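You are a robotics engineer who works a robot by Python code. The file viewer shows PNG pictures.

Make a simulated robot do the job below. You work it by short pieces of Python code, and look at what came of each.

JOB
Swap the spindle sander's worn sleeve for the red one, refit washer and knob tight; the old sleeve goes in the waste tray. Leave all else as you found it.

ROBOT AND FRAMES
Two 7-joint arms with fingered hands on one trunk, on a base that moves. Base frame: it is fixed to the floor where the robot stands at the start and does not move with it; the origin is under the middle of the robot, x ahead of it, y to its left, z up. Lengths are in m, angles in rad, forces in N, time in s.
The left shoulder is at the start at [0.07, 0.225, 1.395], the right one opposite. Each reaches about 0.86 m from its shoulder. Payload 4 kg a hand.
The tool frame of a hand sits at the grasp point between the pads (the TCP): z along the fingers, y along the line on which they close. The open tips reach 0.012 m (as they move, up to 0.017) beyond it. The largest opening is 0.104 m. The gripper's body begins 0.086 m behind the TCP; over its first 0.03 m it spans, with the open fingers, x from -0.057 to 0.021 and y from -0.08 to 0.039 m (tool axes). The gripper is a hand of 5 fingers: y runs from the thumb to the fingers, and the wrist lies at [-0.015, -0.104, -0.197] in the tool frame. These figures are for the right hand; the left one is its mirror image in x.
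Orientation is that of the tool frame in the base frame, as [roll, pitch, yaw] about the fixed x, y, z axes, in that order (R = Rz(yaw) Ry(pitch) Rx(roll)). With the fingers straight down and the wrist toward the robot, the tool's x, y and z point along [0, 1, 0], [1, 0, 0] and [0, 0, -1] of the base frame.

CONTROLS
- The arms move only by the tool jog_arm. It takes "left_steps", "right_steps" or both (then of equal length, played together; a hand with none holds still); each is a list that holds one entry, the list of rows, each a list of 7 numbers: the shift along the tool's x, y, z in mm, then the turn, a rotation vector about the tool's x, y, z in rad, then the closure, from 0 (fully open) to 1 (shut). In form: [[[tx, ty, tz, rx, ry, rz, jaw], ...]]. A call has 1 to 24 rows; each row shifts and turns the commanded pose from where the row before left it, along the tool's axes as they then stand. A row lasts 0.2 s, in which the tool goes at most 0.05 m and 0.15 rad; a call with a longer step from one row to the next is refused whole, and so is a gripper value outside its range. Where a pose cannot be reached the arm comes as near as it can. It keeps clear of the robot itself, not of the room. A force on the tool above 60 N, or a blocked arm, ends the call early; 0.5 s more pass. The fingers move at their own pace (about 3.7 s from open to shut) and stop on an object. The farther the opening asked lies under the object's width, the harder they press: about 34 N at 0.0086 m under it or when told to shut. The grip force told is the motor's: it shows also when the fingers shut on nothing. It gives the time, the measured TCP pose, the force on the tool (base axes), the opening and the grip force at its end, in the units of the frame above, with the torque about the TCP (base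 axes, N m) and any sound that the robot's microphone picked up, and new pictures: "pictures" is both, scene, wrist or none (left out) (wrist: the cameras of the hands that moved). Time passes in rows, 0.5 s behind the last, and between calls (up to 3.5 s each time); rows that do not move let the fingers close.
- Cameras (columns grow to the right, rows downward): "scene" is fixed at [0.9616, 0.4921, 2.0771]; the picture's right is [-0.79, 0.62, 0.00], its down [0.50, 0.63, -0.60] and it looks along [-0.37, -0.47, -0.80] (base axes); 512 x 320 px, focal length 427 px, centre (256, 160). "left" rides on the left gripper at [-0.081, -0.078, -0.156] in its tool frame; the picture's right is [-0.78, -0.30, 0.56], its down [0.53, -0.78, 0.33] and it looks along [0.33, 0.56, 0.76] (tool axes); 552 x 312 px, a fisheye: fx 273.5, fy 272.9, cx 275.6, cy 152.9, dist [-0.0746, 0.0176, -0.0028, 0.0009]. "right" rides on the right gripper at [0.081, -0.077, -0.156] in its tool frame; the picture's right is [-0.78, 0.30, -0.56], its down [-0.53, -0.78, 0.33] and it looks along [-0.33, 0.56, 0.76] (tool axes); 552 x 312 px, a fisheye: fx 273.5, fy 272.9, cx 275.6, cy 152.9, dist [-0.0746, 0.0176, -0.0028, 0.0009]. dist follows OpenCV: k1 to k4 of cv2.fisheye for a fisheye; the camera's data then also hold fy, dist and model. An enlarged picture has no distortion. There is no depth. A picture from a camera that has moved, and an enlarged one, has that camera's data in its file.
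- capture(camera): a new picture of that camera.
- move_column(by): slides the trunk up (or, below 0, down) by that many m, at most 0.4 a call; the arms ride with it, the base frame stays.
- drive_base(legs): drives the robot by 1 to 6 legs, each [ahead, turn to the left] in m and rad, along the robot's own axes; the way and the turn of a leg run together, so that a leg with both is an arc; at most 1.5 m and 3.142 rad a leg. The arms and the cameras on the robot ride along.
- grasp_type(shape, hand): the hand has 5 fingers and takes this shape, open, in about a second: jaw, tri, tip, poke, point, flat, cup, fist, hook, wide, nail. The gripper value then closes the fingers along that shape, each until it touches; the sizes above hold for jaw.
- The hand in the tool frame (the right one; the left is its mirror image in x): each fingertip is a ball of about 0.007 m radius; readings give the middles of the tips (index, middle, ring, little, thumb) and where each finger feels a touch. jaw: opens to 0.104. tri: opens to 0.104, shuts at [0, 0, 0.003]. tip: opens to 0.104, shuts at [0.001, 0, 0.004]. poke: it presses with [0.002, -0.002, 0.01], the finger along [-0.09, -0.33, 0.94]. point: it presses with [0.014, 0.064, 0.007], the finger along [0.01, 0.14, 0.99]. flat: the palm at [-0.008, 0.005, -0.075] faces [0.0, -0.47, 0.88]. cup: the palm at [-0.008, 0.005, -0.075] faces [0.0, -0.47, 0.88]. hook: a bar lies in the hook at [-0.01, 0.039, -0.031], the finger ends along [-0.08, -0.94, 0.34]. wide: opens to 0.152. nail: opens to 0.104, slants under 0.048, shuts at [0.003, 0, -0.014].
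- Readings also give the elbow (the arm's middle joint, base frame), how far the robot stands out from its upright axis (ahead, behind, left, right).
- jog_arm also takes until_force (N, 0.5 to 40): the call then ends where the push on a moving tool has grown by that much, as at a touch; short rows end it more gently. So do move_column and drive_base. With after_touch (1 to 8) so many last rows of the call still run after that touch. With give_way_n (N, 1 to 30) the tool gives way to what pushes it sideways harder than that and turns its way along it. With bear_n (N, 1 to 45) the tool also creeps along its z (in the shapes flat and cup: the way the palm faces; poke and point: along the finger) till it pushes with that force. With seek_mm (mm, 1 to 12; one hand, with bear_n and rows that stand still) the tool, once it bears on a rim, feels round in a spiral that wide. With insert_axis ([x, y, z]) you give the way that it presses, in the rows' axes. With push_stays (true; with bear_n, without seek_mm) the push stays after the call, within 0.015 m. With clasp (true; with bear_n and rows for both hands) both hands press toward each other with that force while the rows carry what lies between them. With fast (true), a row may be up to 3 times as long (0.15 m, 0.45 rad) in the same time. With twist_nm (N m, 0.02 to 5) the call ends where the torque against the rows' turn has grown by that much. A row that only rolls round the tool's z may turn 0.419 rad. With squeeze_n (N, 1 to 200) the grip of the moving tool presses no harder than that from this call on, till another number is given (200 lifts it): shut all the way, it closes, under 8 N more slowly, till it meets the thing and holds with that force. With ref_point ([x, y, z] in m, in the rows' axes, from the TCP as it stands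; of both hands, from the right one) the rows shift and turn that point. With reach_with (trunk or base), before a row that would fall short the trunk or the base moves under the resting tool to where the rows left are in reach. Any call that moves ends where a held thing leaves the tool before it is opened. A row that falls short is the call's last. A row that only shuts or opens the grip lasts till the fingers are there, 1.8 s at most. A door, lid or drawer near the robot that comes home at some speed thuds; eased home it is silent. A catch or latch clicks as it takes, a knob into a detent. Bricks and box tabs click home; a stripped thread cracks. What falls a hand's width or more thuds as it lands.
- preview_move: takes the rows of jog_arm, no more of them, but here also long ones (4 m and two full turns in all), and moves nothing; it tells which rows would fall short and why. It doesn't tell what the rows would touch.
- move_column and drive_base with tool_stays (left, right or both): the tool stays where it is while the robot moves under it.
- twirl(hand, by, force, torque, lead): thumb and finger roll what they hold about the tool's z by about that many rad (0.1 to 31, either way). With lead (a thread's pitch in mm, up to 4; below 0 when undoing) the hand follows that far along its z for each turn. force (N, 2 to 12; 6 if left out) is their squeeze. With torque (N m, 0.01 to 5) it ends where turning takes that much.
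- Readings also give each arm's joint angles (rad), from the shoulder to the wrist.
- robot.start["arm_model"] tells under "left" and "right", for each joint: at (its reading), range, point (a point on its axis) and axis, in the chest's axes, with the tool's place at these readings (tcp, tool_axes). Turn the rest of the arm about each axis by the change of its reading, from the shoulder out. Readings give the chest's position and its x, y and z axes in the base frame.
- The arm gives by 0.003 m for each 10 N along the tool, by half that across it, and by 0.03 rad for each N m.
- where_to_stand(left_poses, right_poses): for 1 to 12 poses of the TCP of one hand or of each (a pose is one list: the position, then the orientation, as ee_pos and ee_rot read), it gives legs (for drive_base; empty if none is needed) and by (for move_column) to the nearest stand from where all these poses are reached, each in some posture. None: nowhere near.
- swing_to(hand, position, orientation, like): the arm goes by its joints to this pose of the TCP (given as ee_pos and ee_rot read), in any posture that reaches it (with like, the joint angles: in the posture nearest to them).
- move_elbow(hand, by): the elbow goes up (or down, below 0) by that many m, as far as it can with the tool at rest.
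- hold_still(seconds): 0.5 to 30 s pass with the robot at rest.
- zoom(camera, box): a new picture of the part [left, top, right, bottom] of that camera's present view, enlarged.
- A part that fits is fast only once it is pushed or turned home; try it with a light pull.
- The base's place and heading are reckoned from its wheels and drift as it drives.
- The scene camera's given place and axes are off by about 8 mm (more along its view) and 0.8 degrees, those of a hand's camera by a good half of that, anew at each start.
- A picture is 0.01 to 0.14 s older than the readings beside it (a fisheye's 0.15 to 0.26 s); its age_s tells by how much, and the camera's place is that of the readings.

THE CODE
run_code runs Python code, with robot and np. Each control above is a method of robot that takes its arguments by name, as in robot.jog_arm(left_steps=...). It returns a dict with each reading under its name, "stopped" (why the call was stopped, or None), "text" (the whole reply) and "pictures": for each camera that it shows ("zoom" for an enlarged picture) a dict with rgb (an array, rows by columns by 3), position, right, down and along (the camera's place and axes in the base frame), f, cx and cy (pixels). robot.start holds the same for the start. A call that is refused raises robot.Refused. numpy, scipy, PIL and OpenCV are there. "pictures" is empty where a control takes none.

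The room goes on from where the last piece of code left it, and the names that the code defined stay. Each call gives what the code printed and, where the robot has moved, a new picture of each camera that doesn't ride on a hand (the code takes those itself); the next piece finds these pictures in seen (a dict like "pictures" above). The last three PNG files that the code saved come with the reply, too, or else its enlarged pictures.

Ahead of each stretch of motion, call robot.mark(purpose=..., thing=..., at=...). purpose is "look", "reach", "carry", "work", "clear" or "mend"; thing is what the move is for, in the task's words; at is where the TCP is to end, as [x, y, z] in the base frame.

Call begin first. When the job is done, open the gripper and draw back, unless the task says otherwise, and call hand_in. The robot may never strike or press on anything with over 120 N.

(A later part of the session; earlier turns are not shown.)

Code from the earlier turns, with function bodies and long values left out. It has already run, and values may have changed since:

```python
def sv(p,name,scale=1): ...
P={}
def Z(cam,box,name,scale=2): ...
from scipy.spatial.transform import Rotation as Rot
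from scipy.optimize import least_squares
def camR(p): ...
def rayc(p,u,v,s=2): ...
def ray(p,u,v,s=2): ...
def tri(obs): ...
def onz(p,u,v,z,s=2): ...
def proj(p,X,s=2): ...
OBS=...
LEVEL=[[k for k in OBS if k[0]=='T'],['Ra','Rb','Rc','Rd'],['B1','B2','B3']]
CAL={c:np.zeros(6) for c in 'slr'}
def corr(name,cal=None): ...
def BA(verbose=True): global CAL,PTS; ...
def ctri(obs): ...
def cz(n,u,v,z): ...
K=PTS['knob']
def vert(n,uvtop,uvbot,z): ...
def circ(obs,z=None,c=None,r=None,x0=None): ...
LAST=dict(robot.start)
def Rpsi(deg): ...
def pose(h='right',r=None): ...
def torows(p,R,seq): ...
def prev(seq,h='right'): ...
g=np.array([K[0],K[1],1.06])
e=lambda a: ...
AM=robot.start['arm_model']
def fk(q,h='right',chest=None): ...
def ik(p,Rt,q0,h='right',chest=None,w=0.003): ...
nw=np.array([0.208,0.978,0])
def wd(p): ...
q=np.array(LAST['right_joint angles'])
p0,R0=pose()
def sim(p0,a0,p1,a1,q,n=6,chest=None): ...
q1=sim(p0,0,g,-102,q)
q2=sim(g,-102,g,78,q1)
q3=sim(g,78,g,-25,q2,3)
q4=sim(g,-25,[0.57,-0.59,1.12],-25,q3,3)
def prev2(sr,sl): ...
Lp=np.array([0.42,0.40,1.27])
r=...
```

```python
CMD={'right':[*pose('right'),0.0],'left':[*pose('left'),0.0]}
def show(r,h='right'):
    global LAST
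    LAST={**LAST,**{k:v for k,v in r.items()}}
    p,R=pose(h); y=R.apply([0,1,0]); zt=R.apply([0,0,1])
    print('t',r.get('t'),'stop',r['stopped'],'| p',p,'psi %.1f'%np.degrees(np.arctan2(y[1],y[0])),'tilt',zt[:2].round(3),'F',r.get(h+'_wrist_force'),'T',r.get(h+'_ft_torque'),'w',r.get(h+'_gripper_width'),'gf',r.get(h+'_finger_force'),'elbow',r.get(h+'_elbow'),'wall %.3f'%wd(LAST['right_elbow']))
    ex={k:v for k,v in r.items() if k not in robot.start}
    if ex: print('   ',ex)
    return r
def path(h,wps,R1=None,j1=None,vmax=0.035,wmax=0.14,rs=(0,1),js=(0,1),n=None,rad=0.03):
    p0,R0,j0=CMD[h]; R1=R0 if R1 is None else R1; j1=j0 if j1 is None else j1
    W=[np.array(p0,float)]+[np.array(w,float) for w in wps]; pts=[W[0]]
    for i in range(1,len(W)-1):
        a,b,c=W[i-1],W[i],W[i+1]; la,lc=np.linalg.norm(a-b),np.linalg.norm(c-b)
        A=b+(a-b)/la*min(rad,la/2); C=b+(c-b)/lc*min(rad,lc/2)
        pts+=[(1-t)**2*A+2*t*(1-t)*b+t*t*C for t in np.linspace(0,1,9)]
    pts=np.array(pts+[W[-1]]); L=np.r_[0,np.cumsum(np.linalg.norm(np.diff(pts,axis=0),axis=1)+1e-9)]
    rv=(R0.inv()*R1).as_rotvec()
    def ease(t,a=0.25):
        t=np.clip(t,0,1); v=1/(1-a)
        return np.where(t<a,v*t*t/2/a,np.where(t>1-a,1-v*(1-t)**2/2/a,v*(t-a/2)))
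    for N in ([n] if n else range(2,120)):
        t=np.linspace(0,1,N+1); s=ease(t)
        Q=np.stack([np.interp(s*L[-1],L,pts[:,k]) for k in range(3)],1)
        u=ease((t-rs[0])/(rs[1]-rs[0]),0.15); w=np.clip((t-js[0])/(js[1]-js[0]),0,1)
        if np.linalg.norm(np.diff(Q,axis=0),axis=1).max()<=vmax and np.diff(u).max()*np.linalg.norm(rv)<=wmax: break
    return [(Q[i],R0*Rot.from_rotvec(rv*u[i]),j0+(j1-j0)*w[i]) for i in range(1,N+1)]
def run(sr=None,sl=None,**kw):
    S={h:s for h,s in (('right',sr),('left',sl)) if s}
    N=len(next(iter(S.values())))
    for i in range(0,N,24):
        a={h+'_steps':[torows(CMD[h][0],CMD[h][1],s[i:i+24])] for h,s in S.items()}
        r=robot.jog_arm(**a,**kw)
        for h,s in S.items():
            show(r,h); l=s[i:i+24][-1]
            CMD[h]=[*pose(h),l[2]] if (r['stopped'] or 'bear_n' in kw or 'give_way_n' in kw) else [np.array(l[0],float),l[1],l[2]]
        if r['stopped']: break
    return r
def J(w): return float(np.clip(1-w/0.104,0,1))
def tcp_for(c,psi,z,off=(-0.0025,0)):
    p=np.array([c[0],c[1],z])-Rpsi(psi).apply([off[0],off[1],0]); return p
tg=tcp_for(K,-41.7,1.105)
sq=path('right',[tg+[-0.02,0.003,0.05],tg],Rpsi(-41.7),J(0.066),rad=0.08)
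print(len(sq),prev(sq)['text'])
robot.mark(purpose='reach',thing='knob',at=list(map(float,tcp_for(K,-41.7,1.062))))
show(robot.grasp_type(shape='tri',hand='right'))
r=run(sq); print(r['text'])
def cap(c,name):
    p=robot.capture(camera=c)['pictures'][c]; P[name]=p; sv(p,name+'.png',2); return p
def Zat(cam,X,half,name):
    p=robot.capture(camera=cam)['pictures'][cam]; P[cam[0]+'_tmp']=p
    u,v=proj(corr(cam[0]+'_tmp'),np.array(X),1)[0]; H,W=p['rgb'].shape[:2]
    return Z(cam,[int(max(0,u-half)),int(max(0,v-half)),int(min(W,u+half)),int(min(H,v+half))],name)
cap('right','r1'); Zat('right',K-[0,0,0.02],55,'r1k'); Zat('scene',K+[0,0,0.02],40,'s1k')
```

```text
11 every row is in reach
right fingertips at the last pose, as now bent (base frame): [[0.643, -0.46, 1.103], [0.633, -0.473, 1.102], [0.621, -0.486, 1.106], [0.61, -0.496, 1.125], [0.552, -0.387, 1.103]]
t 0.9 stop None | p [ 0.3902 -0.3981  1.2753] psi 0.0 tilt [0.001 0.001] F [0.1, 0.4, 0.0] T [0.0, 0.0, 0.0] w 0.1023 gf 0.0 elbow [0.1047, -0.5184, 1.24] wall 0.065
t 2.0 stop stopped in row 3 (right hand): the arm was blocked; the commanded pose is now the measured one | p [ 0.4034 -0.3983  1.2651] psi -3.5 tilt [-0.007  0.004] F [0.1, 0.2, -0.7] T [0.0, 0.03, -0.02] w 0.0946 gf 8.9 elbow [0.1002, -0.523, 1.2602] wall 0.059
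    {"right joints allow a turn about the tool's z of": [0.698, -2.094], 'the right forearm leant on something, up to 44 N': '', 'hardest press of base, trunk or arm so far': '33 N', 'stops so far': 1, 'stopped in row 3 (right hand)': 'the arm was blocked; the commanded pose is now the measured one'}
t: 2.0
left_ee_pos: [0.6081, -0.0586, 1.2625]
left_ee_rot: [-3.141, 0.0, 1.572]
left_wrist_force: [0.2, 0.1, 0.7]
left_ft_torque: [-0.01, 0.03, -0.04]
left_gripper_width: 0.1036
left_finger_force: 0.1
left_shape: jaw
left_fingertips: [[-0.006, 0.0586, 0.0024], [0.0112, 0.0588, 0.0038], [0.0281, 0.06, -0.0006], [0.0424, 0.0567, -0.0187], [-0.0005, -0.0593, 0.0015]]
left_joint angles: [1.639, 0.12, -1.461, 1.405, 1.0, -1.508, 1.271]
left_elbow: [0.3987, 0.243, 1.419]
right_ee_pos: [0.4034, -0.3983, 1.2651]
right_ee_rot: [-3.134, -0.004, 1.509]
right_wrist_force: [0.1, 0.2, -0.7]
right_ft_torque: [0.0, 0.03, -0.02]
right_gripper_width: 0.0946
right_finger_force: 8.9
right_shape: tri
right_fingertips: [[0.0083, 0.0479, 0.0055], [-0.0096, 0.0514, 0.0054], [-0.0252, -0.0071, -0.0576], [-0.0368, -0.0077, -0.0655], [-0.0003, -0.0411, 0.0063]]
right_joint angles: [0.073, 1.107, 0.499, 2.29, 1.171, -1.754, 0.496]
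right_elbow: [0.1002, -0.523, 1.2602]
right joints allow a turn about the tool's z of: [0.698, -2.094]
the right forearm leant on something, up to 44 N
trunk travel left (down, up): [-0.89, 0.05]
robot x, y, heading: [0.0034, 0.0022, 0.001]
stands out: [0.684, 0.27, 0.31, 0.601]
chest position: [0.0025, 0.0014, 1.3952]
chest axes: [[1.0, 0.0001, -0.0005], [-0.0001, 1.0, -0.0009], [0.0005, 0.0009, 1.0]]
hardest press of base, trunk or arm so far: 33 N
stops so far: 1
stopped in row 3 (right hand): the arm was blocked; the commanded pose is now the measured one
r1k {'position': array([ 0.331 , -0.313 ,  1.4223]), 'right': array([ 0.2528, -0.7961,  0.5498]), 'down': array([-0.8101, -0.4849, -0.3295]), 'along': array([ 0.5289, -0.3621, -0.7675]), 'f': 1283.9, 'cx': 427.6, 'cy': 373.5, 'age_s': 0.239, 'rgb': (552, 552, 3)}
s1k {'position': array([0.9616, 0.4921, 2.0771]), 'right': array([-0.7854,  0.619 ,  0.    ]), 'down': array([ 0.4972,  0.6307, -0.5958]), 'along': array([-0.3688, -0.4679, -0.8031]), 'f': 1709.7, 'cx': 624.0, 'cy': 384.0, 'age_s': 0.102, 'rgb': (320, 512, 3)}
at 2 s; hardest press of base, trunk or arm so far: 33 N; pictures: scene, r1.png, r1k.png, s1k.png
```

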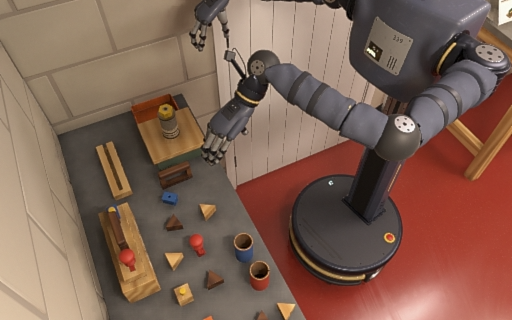

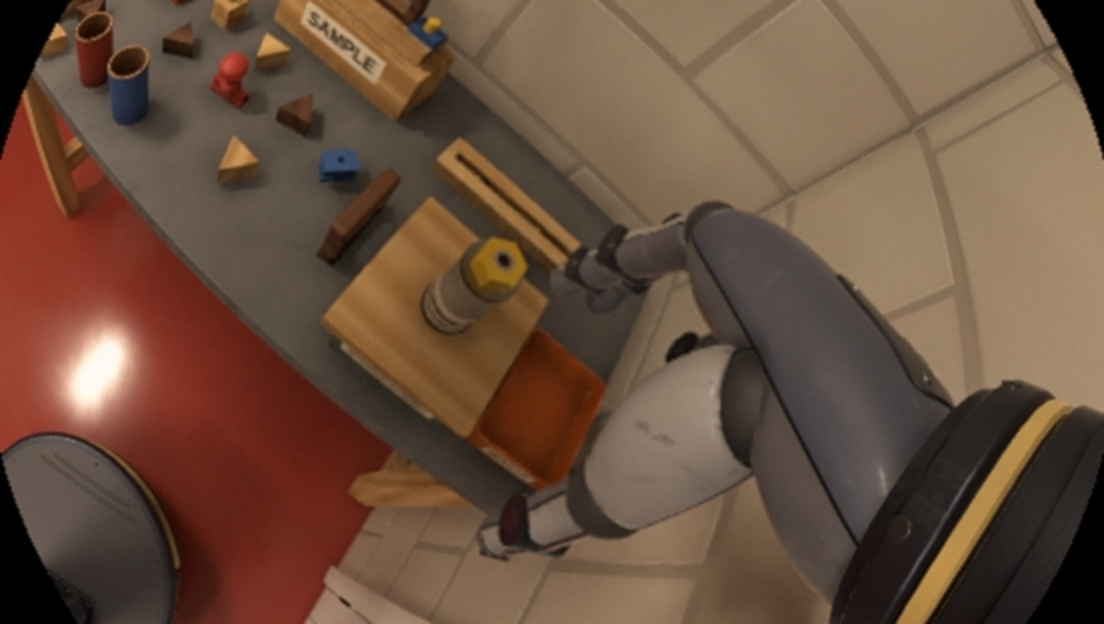

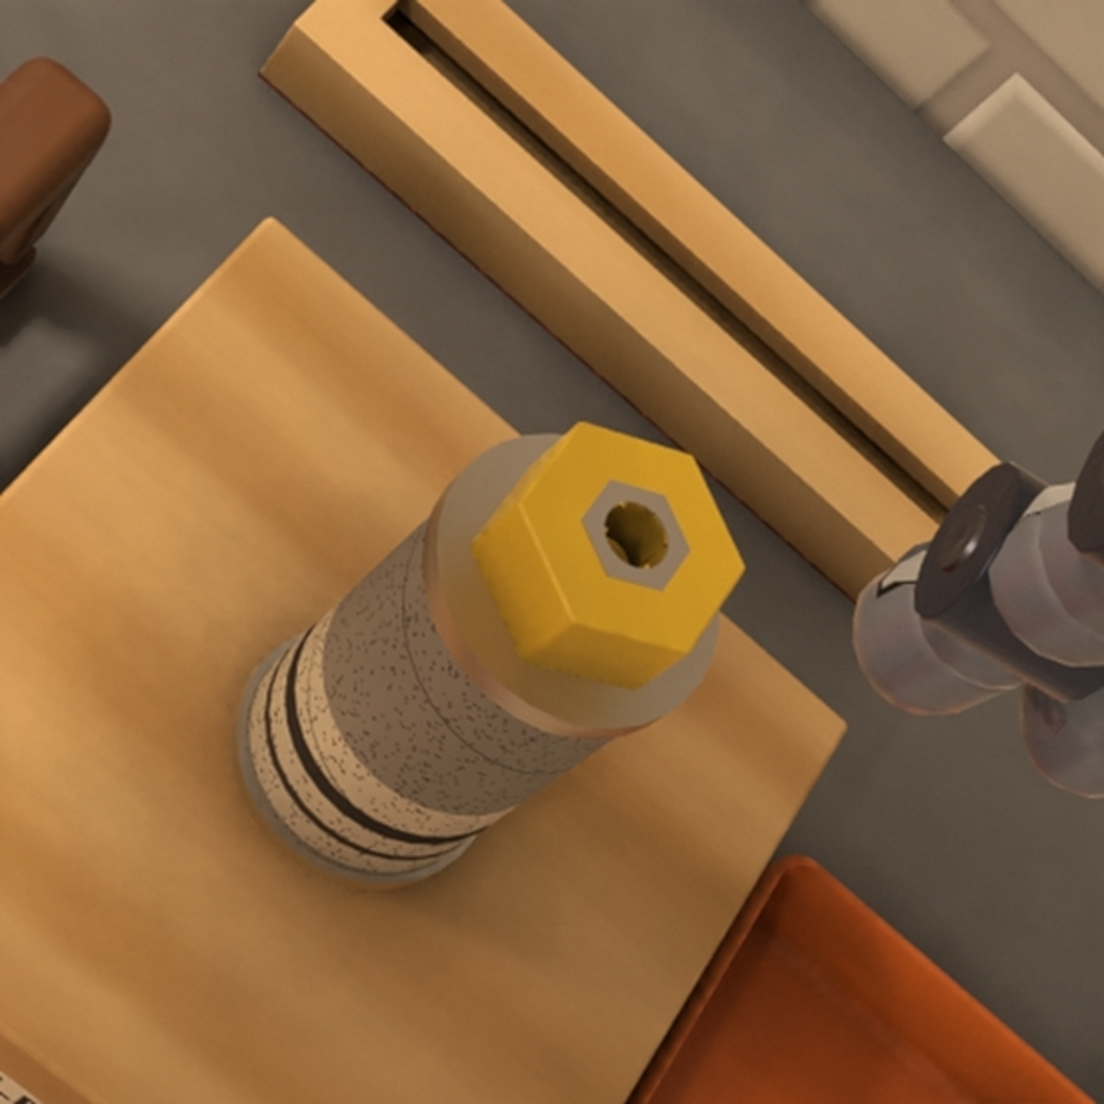

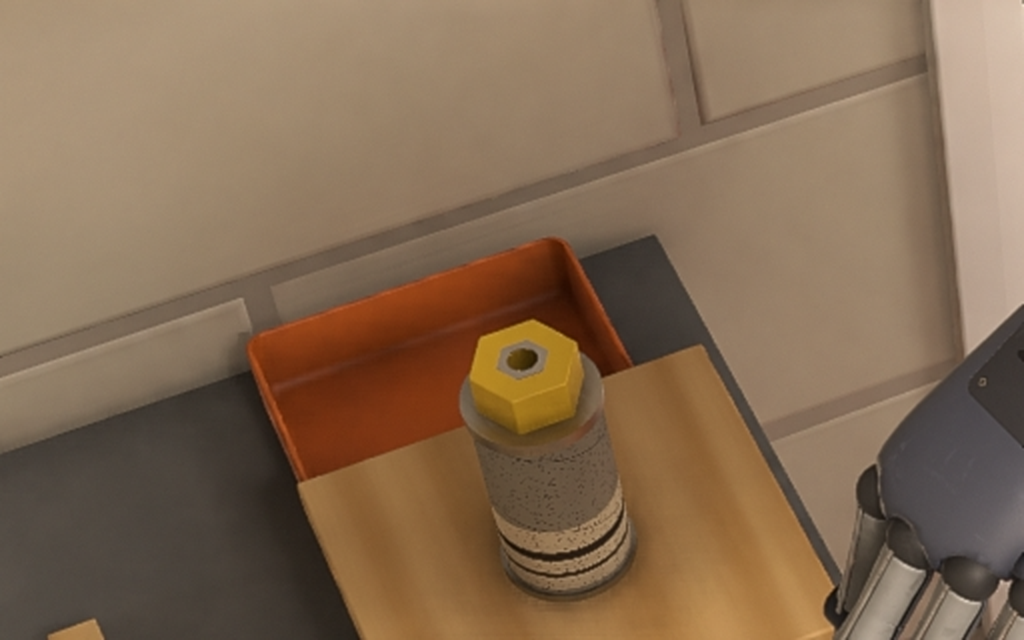

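```python
def worst(th,p,psi,zs=1.395):
    S=Rot.from_euler('z',th,degrees=True).apply([0.07,-0.225,0])+[0,0,zs]
    W=np.array(p)+Rpsi(psi).apply([-0.015,-0.104,-0.197]); d=np.linalg.norm(W-S); u=(W-S)/d
    a=(0.3307**2-0.3106**2+d*d)/(2*d); r=np.sqrt(max(0,0.3307**2-a*a))
    return round(wd(S+a*u)-r*np.sqrt(1-np.dot(u,nw)**2),3),round(d,3)
for th in [0,20,25,30,35,40]:
    print(th,[worst(th,g,a) for a in (-100,-40,0,20,50,80)],'tray',worst(th,[0.57,-0.585,1.13],-25),worst(th,[0.57,-0.585,1.13],-60),worst(th,[0.57,-0.585,0.935],-60),'red',worst(th,[0.664,0.149,0.93],30))
```

```text
0 [(np.float64(0.191), np.float64(0.554)), (np.float64(0.105), np.float64(0.48)), (np.float64(0.08), np.float64(0.493)), (np.float64(0.083), np.float64(0.519)), (np.float64(0.108), np.float64(0.57)), (np.float64(0.169), np.float64(0.621))] tray (np.float64(0.054), np.float64(0.522)) (np.float64(0.074), np.float64(0.52)) (np.float64(0.12), np.float64(0.579)) red (np.float64(0.555), np.float64(0.655))
20 [(np.float64(0.173), np.float64(0.495)), (np.float64(0.109), np.float64(0.43)), (np.float64(0.093), np.float64(0.453)), (np.float64(0.096), np.float64(0.482)), (np.float64(0.112), np.float64(0.534)), (np.float64(0.148), np.float64(0.583))] tray (np.float64(0.079), np.float64(0.496)) (np.float64(0.09), np.float64(0.485)) (np.float64(0.124), np.float64(0.547)) red (np.float64(0.475), np.float64(0.581))
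25 [(np.float64(0.175), np.float64(0.484)), (np.float64(0.117), np.float64(0.423)), (np.float64(0.103), np.float64(0.449)), (np.float64(0.105), np.float64(0.479)), (np.float64(0.121), np.float64(0.531)), (np.float64(0.154), np.float64(0.579))] tray (np.float64(0.091), np.float64(0.496)) (np.float64(0.1), np.float64(0.482)) (np.float64(0.132), np.float64(0.545)) red (np.float64(0.468), np.float64(0.563))
30 [(np.float64(0.18), np.float64(0.475)), (np.float64(0.126), np.float64(0.418)), (np.float64(0.115), np.float64(0.447)), (np.float64(0.117), np.float64(0.478)), (np.float64(0.132), np.float64(0.53)), (np.float64(0.163), np.float64(0.577))] tray (np.float64(0.106), np.float64(0.498)) (np.float64(0.113), np.float64(0.482)) (np.float64(0.143), np.float64(0.545)) red (np.float64(0.463), np.float64(0.546))
35 [(np.float64(0.186), np.float64(0.469)), (np.float64(0.138), np.float64(0.416)), (np.float64(0.129), np.float64(0.448)), (np.float64(0.132), np.float64(0.479)), (np.float64(0.146), np.float64(0.532)), (np.float64(0.175), np.float64(0.578))] tray (np.float64(0.122), np.float64(0.503)) (np.float64(0.128), np.float64(0.484)) (np.float64(0.157), np.float64(0.547)) red (np.float64(0.46), np.float64(0.529))
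40 [(np.float64(0.195), np.float64(0.466)), (np.float64(0.151), np.float64(0.416)), (np.float64(0.145), np.float64(0.452)), (np.float64(0.148), np.float64(0.484)), (np.float64(0.161), np.float64(0.536)), (np.float64(0.19), np.float64(0.581))] tray (np.float64(0.14), np.float64(0.511)) (np.float64(0.144), np.float64(0.489)) (np.float64(0.172), np.float64(0.551)) red (np.float64(0.457), np.float64(0.513))
at 2 s; hardest press of base, trunk or arm so far: 33 N; pictures: none, as the robot has not moved
```

```python
robot.mark(purpose='mend',thing='right elbow clear of the wall',at=[0.559,-0.095,1.265])
r=robot.drive_base(legs=[[0,0.61]]); show(r); print(r['text'])
CMD={'right':[*pose('right'),0.1],'left':[*pose('left'),0.0]}
cap('right','r2')
tg=tcp_for(K,-41.7,1.105)
sq=path('right',[tg+[-0.005,0.02,0.05],tg],Rpsi(-41.7),J(0.07),rad=0.08)
print(len(sq),prev(sq)['text'])
print(prev([(g+[0,0,0.06],Rpsi(-42),0),(g,Rpsi(-42),0)]+[(g,Rpsi(a),0) for a in range(-22,140,20)])['text'])
print(prev([(g+[0,0,0.06],Rpsi(-42),0),(g,Rpsi(-42),0)]+[(g,Rpsi(a),0) for a in range(-52,-140,-10)])['text'])
```

```text
t 4.7 stop None | p [ 0.558  -0.0983  1.265 ] psi 31.2 tilt [-0.007  0.003] F [0.0, 0.4, 0.4] T [0.02, -0.03, 0.01] w 0.0922 gf 0.2 elbow [0.3779, -0.3768, 1.2591] wall 0.260
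    {'the right forearm leant on something, up to 4 N': '', 'hardest press of base, trunk or arm so far': '33 N', 'stops so far': 1}
t: 4.7
left_ee_pos: [0.5339, 0.2961, 1.2619]
left_ee_rot: [3.141, 0.0, 2.176]
left_wrist_force: [0.5, 0.5, 0.0]
left_ft_torque: [0.0, 0.03, 0.01]
left_gripper_width: 0.1036
left_finger_force: 0.1
left_shape: jaw
left_fingertips: [[-0.006, 0.0586, 0.0024], [0.0112, 0.0588, 0.0038], [0.0281, 0.06, -0.0006], [0.0424, 0.0567, -0.0187], [-0.0005, -0.0593, 0.0015]]
left_joint angles: [1.639, 0.119, -1.459, 1.403, 1.0, -1.51, 1.269]
left_elbow: [0.1858, 0.4257, 1.4204]
right_ee_pos: [0.558, -0.0983, 1.265]
right_ee_rot: [-3.137, -0.006, 2.115]
right_wrist_force: [0.0, 0.4, 0.4]
right_ft_torque: [0.02, -0.03, 0.01]
right_gripper_width: 0.0922
right_finger_force: 0.2
right_shape: tri
right_fingertips: [[0.0095, 0.0537, 0.0043], [-0.009, 0.0538, 0.0039], [-0.0254, -0.007, -0.0548], [-0.036, -0.0081, -0.0614], [-0.0002, -0.055, 0.0026]]
right_joint angles: [0.073, 1.107, 0.499, 2.29, 1.173, -1.754, 0.496]
right_elbow: [0.3779, -0.3768, 1.2591]
the right forearm leant on something, up to 4 N
trunk travel left (down, up): [-0.89, 0.05]
robot x, y, heading: [0.0048, 0.0002, 0.61]
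stands out: [0.684, 0.27, 0.309, 0.602]
chest position: [0.0003, -0.0002, 1.3951]
chest axes: [[0.8226, 0.5686, -0.0002], [-0.5686, 0.8226, 0.0001], [0.0002, 0.0, 1.0]]
hardest press of base, trunk or arm so far: 33 N
stops so far: 1
15 every row is in reach
right fingertips at the last pose, as now bent (base frame): [[0.642, -0.456, 1.102], [0.63, -0.469, 1.102], [0.574, -0.44, 1.161], [0.566, -0.448, 1.168], [0.555, -0.39, 1.103]]
every row is in reach
right fingertips at the last pose, as now bent (base frame): [[0.548, -0.399, 1.057], [0.56, -0.386, 1.057], [0.616, -0.414, 1.116], [0.625, -0.407, 1.123], [0.635, -0.465, 1.058]]
every row is in reach
right fingertips at the last pose, as now bent (base frame): [[0.565, -0.475, 1.057], [0.552, -0.463, 1.057], [0.581, -0.406, 1.116], [0.573, -0.398, 1.123], [0.631, -0.388, 1.058]]
at 5 s; hardest press of base, trunk or arm so far: 33 N; pictures: scene, r2.png
```

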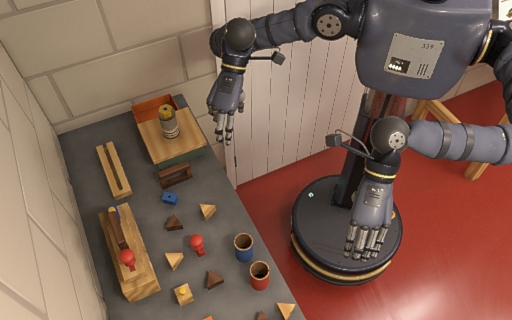

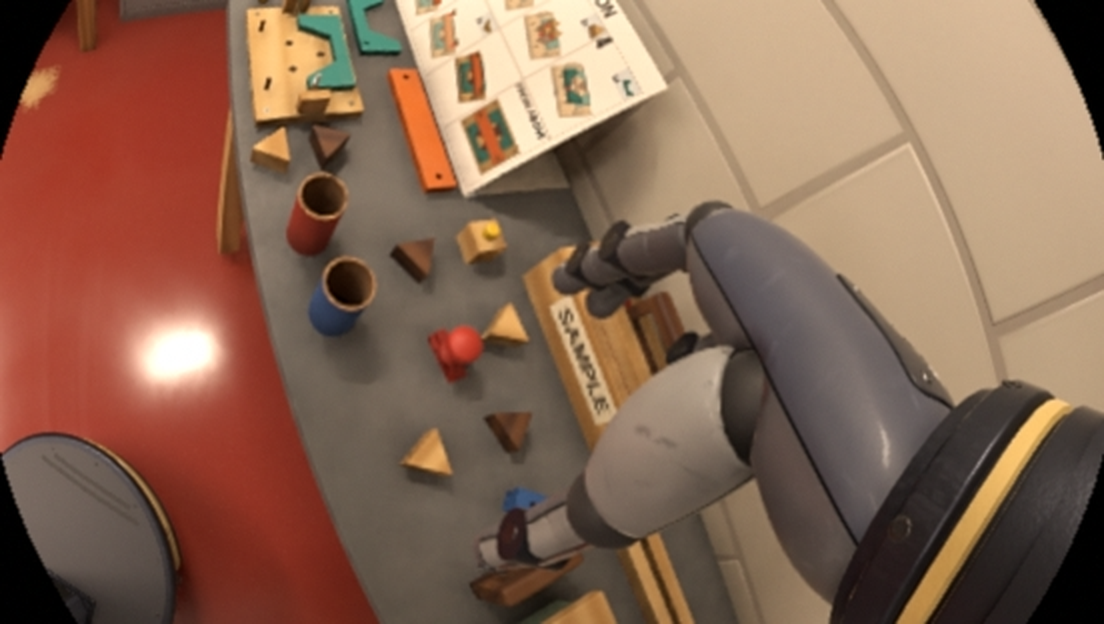

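```python
Z('right',[130,75,220,175],'r2a')
Z('right',[185,105,285,245],'r2b')
Zat('left',[0.70,0.06,0.91],60,'l2a')
```

```text
r2a {'position': array([ 0.451 , -0.0686,  1.4221]), 'right': array([ 0.6582, -0.5128,  0.5513]), 'down': array([-0.3924, -0.8585, -0.3302]), 'along': array([ 0.6426,  0.0011, -0.7663]), 'f': 1283.9, 'cx': 813.1, 'cy': 433.1, 'age_s': 0.245, 'rgb': (552, 552, 3)}
r2b {'position': array([ 0.451 , -0.0686,  1.4221]), 'right': array([ 0.6582, -0.5128,  0.5513]), 'down': array([-0.3924, -0.8585, -0.3302]), 'along': array([ 0.6426,  0.0011, -0.7663]), 'f': 988.2, 'cx': 438.3, 'cy': 184.0, 'age_s': 0.245, 'rgb': (552, 552, 3)}
l2a {'position': array([0.5168, 0.183 , 1.4206]), 'right': array([ 0.1955, -0.8077, -0.5562]), 'down': array([-0.9434,  0.0002, -0.3316]), 'along': array([ 0.2679,  0.5896, -0.7619]), 'f': 431.2, 'cx': -300.9, 'cy': 285.5, 'age_s': 0.233, 'rgb': (552, 552, 3)}
at 5 s; hardest press of base, trunk or arm so far: 33 N; pictures: r2a.png, r2b.png, l2a.png
```

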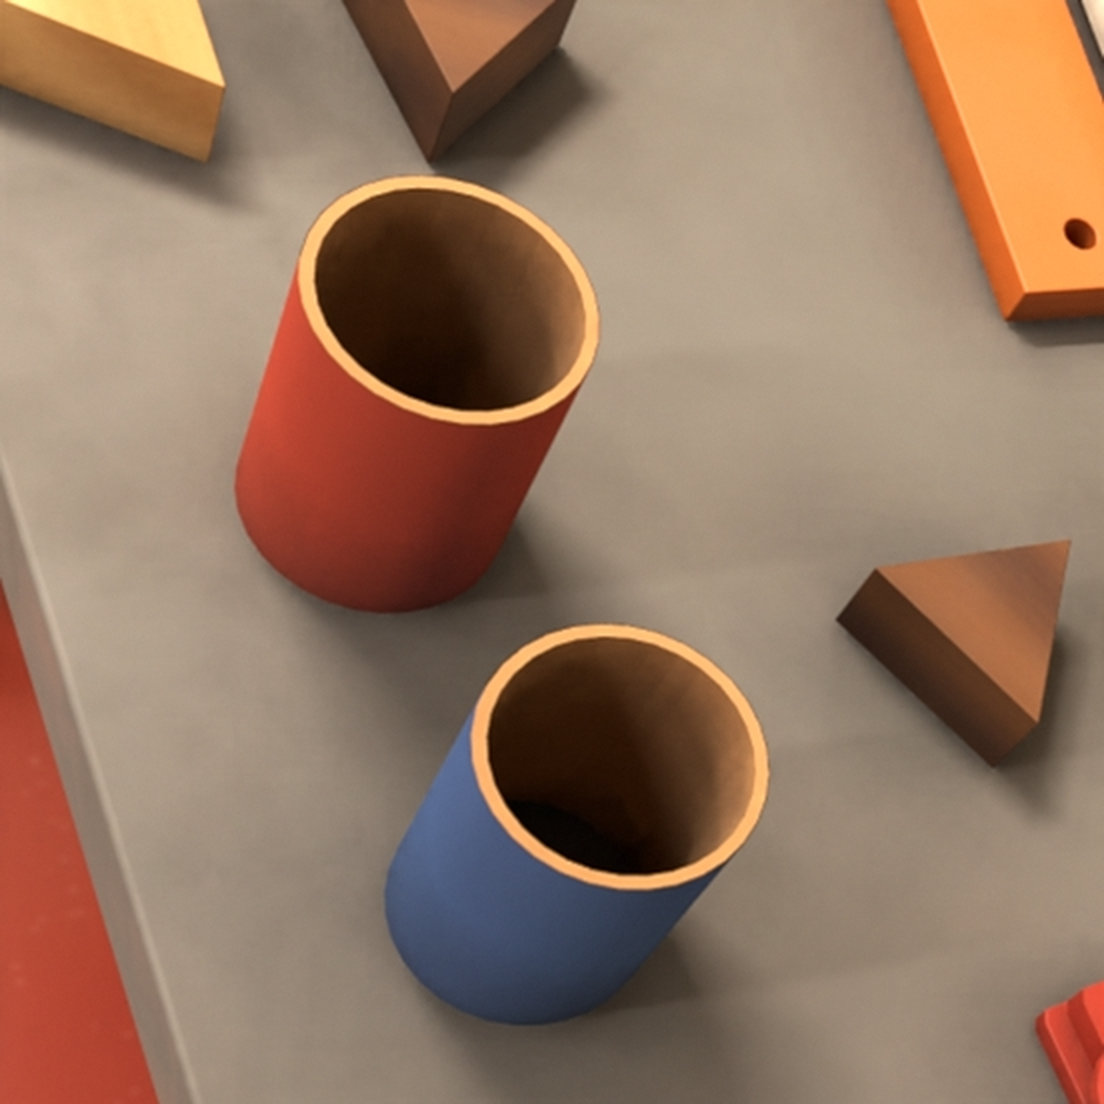

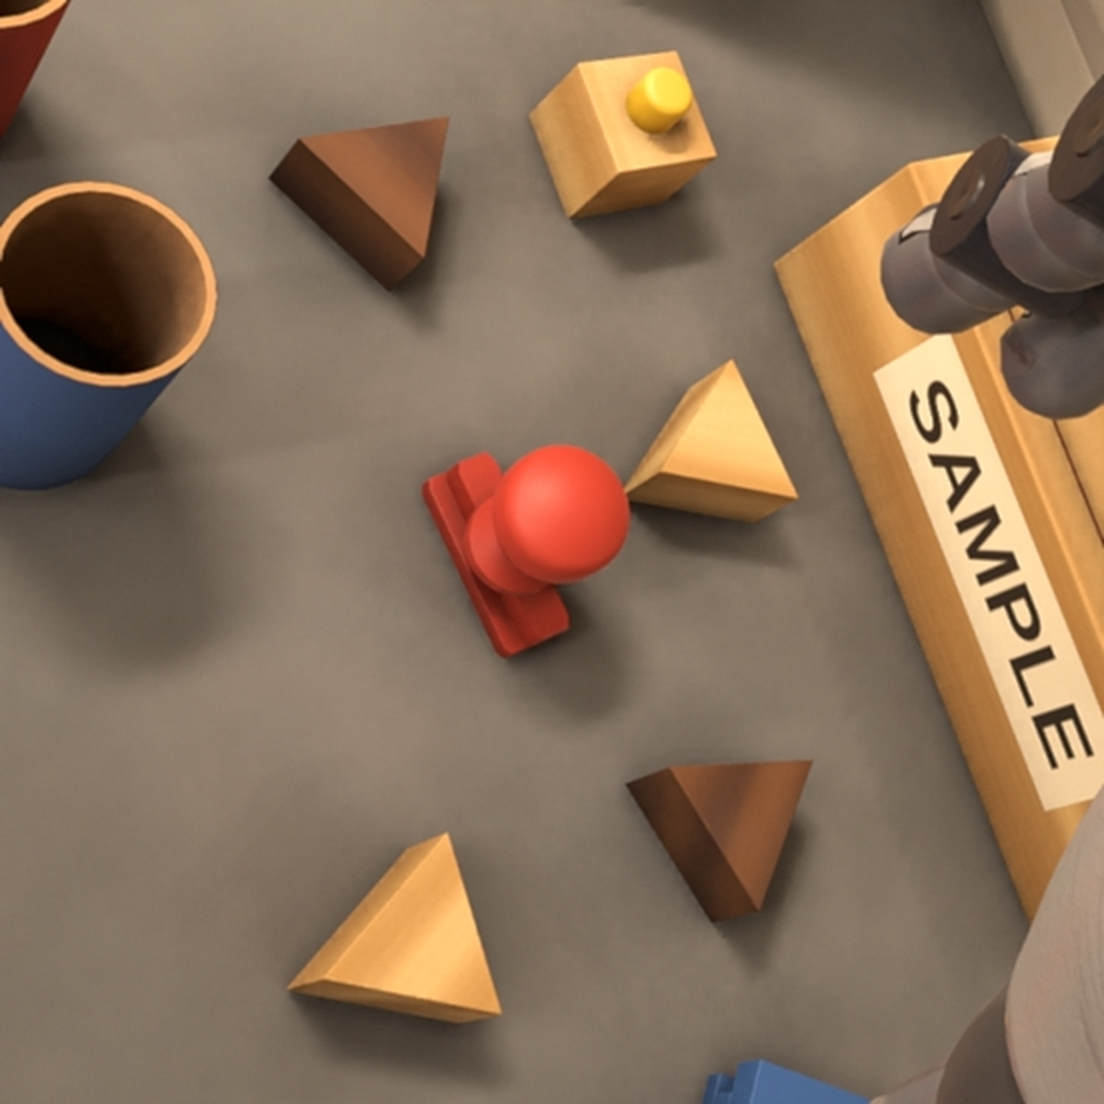

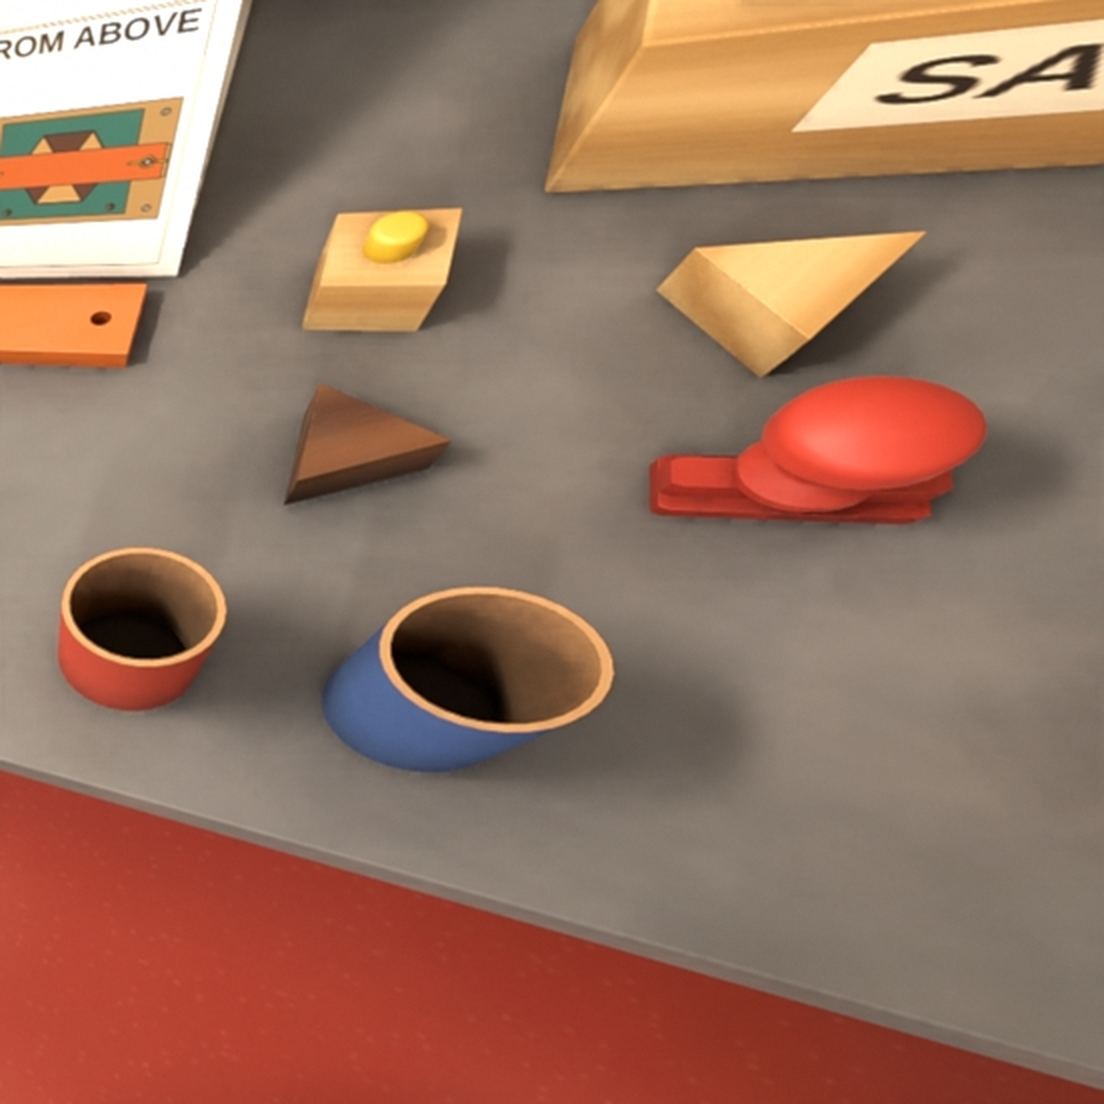

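```python
def add(n,d):
    for k,uv in d.items():
        OBS[k]=[o for o in OBS.get(k,[]) if o[0]!=n]+[(n,*uv)]
add('r2b',{'T1a':(501,1014),'T1b':(327,979),'T1c':(447,833),'T2a':(759,910),'T2b':(669,767),'T2c':(813,760),'T3a':(798,498),'T3b':(662,473),'T3c':(732,360),'T4a':(424,259),'T4b':(299,139),'T4c':(449,117),'B1':(288,990),'B2':(774,264),'B3':(269,178)})
add('r2a',{'blue':(620,757),'red':(449,300),'T4a':(1039,721),'T4b':(876,569),'T4c':(1071,540)})
add('l2a',{'T3a':(927,231),'T3b':(809,338),'T3c':(695,248),'T4a':(452,440),'T4b':(299,481),'T4c':(322,384),'B2':(545,192),'B3':(284,504),'blue':(497,659),'red':(144,607)})
add('s_red',{'red':(510.5,403.5)})
add('r1k',{'knob':(636,535),'Sfl':(271,216),'Sfr':(847,726),'Rb':(297,21)})
OLD={tuple(np.round(P[n]['position'],4)) for n in ['left0','right0','r1k']}
ST={};DR=np.zeros(3)
def skey(n): return tuple(np.round(P[n]['position'],4))
def campose(n,e,dr,st):
    R=camR(P[n]); c=np.array(P[n]['position'])+R@e[:3]+st[:3]; R=R@Rot.from_rotvec(e[3:]+st[3:]).as_matrix()
    if skey(n) in OLD:
        D=Rot.from_euler('z',dr[2]).as_matrix(); c=D@c+[dr[0],dr[1],0]; R=D@R
    return c,R
def corr(name):
    p=dict(P[name]); c,R=campose(name,CAL[name[0]],DR,ST.get(skey(name),np.zeros(6)))
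    p['position']=c; p['right'],p['down'],p['along']=R.T; return p
FIX=[]
def BA(showk=None):
    global CAL,PTS,ST,DR
    keys=[k for k in OBS if len(OBS[k])>1]
    names=sorted(set(o[0] for k in keys for o in OBS[k])); rep={skey(n):n for n in names}
    sts=[s for s in rep if rep[s][0]!='s']; o1=21+6*len(sts)
    x0=np.concatenate([CAL[c] for c in 'slr']+[DR]+[ST.get(s,np.zeros(6)) for s in sts]+[ctri(OBS[k])[0] for k in keys])
    G={s:[(i,rayc(P[o[0]],o[1],o[2]),0.0012 if k[0]=='S' else 0.0004) for i,k in enumerate(keys) for o in OBS[k] if skey(o[0])==s] for s in rep}
    G={s:(np.array([a[0] for a in v]),np.array([a[1] for a in v]),np.array([a[2] for a in v])) for s,v in G.items()}
    def f(x):
        cal={c:x[6*i:6*i+6] for i,c in enumerate('slr')}; X=x[o1:].reshape(-1,3); r=[]
        for s,n in rep.items():
            st=x[21+6*sts.index(s):27+6*sts.index(s)] if s in sts else np.zeros(6)
            c,R=campose(n,cal[n[0]],x[18:21],st); I,D,sg=G[s]; v=(X[I]-c)@R
            r.append(((v-np.linalg.norm(v,axis=1)[:,None]*D)/sg[:,None]).ravel()); r.append(st/np.array([3e-4]*3+[8e-4]*3))
        for c in 'slr':
            s=1.2 if c=='s' else 0.55
            r+=[cal[c][:3]/(np.array([0.005,0.005,0.008])*s),cal[c][3:]/(0.009*s)]
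        r.append(x[18:21]/[0.004,0.004,0.012])
        for g_ in LEVEL:
            z=np.array([X[keys.index(k)][2] for k in g_]); r.append((z-z.mean())/0.0003)
        for k,a,b,sg in FIX: r.append([(np.dot(X[keys.index(k)],a)-b)/sg])
        return np.concatenate(r)
    s=least_squares(f,x0,loss='soft_l1',f_scale=2,x_scale=0.01)
    CAL={c:s.x[6*i:6*i+6] for i,c in enumerate('slr')}; DR=s.x[18:21]; ST={k:s.x[21+6*i:27+6*i] for i,k in enumerate(sts)}
    PTS={k:s.x[o1+3*i:o1+3+3*i] for i,k in enumerate(keys)}
    sd=np.sqrt(np.diag(np.linalg.inv(s.jac.T@s.jac)))
    print(CAL,'drift',DR,'sd r',sd[12:18])
    for i,k in enumerate(keys):
        res=1000*ctri(OBS[k])[1]
        if showk is None or k in showk or res.max()>1.2: print(k,PTS[k],'sd',sd[o1+3*i:o1+3+3*i],'res',res.round(1))
BA(['knob','red','blue','B1','Sfl'])
K=PTS['knob']
tg=tcp_for(K,-41.7,1.105,off=(0,0))
sq=path('right',[tg+[-0.005,0.02,0.05],tg],Rpsi(-41.7),J(0.07),rad=0.08)
robot.mark(purpose='reach',thing='knob',at=[float(K[0]),float(K[1]),1.064])
r=run(sq); print(r['right_fingertips'],r['right_joint angles'])
cap('right','r3'); Zat('right',K-[0,0,0.01],65,'r3k'); Zat('scene',K+[0,0,0.02],35,'s3k')
```

```text
{'s': array([ 0.003 , -0.0063,  0.0027, -0.0065,  0.0036,  0.0014]), 'l': array([ 0.0008,  0.0004,  0.0008,  0.002 , -0.0032,  0.0021]), 'r': array([ 0.0005, -0.0024,  0.0024,  0.0006, -0.0016,  0.001 ])} drift [ 0.0024 -0.0012 -0.0047] sd r [0.0021 0.0023 0.0027 0.0023 0.002  0.0025]
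Sfl [ 0.7049 -0.3633  0.9457] sd [0.0034 0.0039 0.0051] res [0.2 0.6 0.4 0.4]
B1 [ 0.6272 -0.1296  0.8626] sd [0.0027 0.0026 0.0055] res [0.1 0.1 0.4 0.3]
knob [ 0.5952 -0.4309  1.0661] sd [0.003  0.0042 0.0042] res [0.1 0.6 0.2 0.6]
blue [0.6481 0.0489 0.9505] sd [0.0027 0.0022 0.0049] res [0.6 0.1 0.3 0.6 0.7]
red [0.6656 0.1447 0.9504] sd [0.0027 0.0023 0.0049] res [0.5 0.4 0.3]
t 8.0 stop None | p [ 0.5957 -0.4312  1.1071] psi -41.8 tilt [-0.007 -0.003] F [-0.6, -0.1, 0.7] T [0.0, -0.01, 0.01] w 0.0712 gf 0.0 elbow [0.2307, -0.3736, 1.1626] wall 0.233
    {"right joints allow a turn about the tool's z of": [0.698, -3.665], 'hardest press of base, trunk or arm so far': '33 N', 'stops so far': 1}
[[0.0074, 0.0416, 0.0037], [-0.0091, 0.0414, 0.0049], [-0.0253, -0.0069, -0.0561], [-0.036, -0.0081, -0.0614], [-0.0004, -0.0433, 0.0022]] [-0.424, 0.66, 1.04, 1.901, 0.375, -1.602, 0.665]
r3k {'position': array([ 0.5924, -0.3186,  1.2623]), 'right': array([-0.2904, -0.7745,  0.5618]), 'down': array([-0.9379,  0.114 , -0.3277]), 'along': array([ 0.1898, -0.6221, -0.7595]), 'f': 983.7, 'cx': 430.5, 'cy': 3.4, 'age_s': 0.232, 'rgb': (552, 552, 3)}
s3k {'position': array([0.9616, 0.4921, 2.0771]), 'right': array([-0.7854,  0.619 ,  0.    ]), 'down': array([ 0.4972,  0.6307, -0.5958]), 'along': array([-0.3688, -0.4679, -0.8031]), 'f': 1954.0, 'cx': 676.6, 'cy': 416.0, 'age_s': 0.062, 'rgb': (320, 512, 3)}
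at 8 s; hardest press of base, trunk or arm so far: 33 N; pictures: scene, r3.png, r3k.png, s3k.png
```

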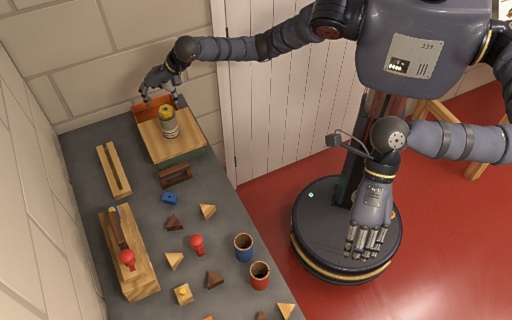

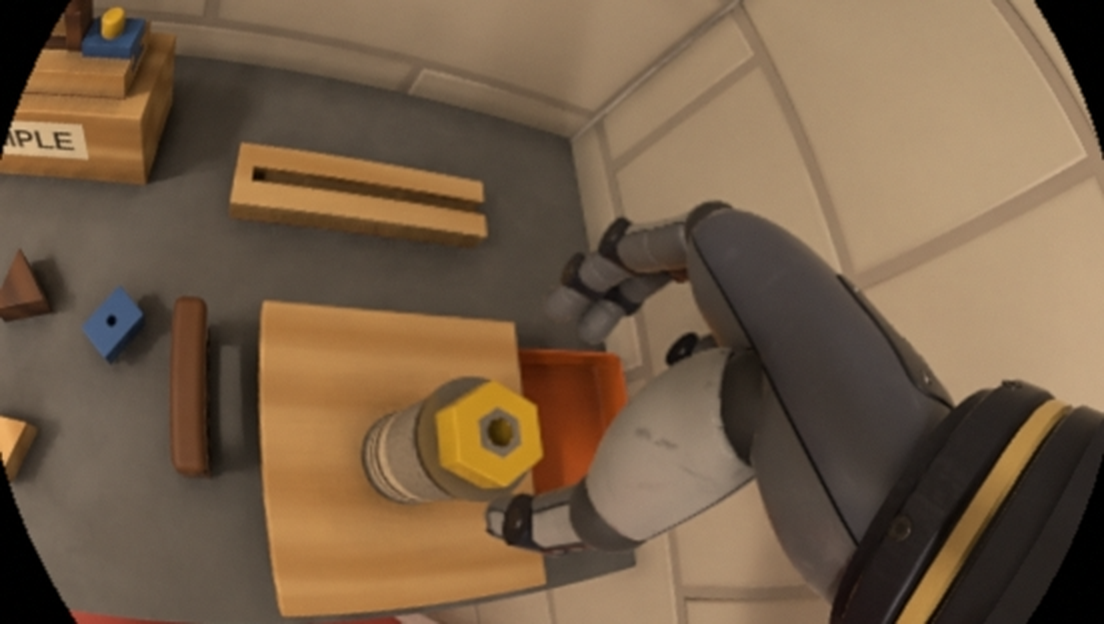

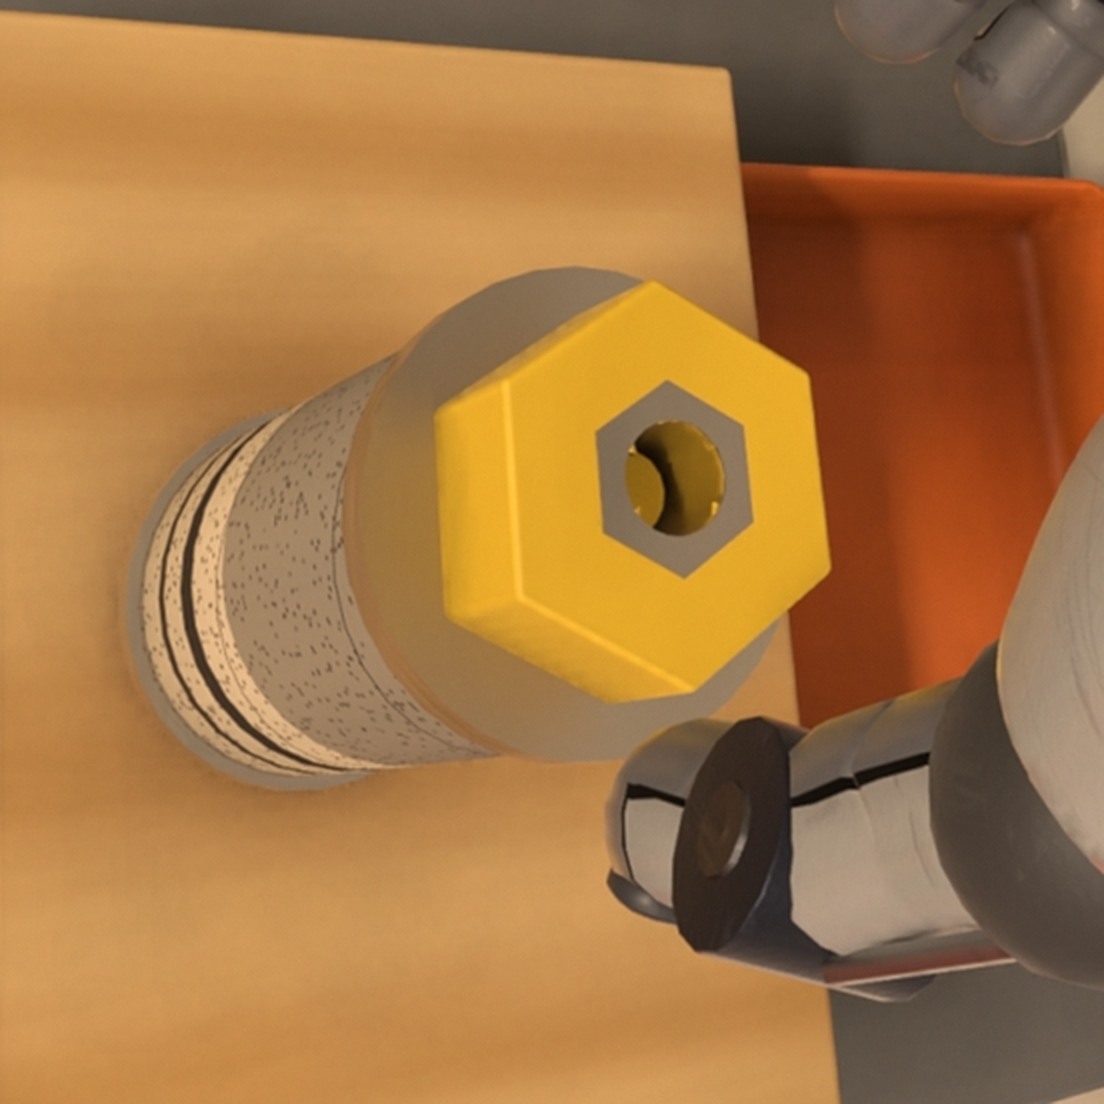

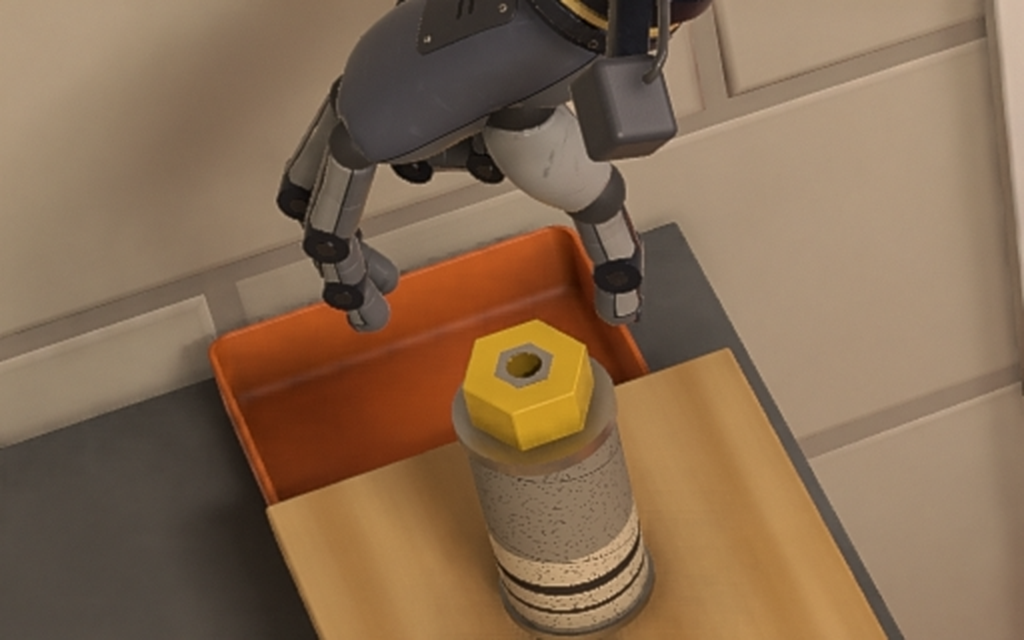

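```python
Z('right',[35,60,255,190],'r3a')
add('r3k',{'knob':(675,478),'Sfr':(730,68),'h0':(653,280),'h1':(808,374),'h2':(832,568),'h3':(693,692),'h4':(519,597),'h5':(505,377)})
add('r_knob',{'h0':(828,339),'h1':(886,478),'h2':(811,572),'h3':(677,528),'h4':(618,385),'h5':(696,293)})
add('s_knob',{'h0':(377,229),'h1':(393,169),'h2':(473,142),'h3':(538,176),'h4':(523,237),'h5':(441,264)})
for k in ['bh','Ra','Rb','Rc','Rd','Sfl']: print(k,proj(corr('r3a'),PTS[k]))
```

```text
r3a {'position': array([ 0.5924, -0.3186,  1.2623]), 'right': array([-0.2904, -0.7745,  0.5618]), 'down': array([-0.9379,  0.114 , -0.3277]), 'along': array([ 0.1898, -0.6221, -0.7595]), 'f': 398.6, 'cx': 581.9, 'cy': 346.7, 'age_s': 0.232, 'rgb': (552, 552, 3)}
bh [[243.7529 718.6377]]
Ra [[600.5649 398.3711]]
Rb [[591.0644 506.6872]]
Rc [[1053.7371  504.3772]]
Rd [[1061.7549  586.723 ]]
Sfl [[675.6247 682.1087]]
at 8 s; hardest press of base, trunk or arm so far: 33 N; pictures: r3a.png
```

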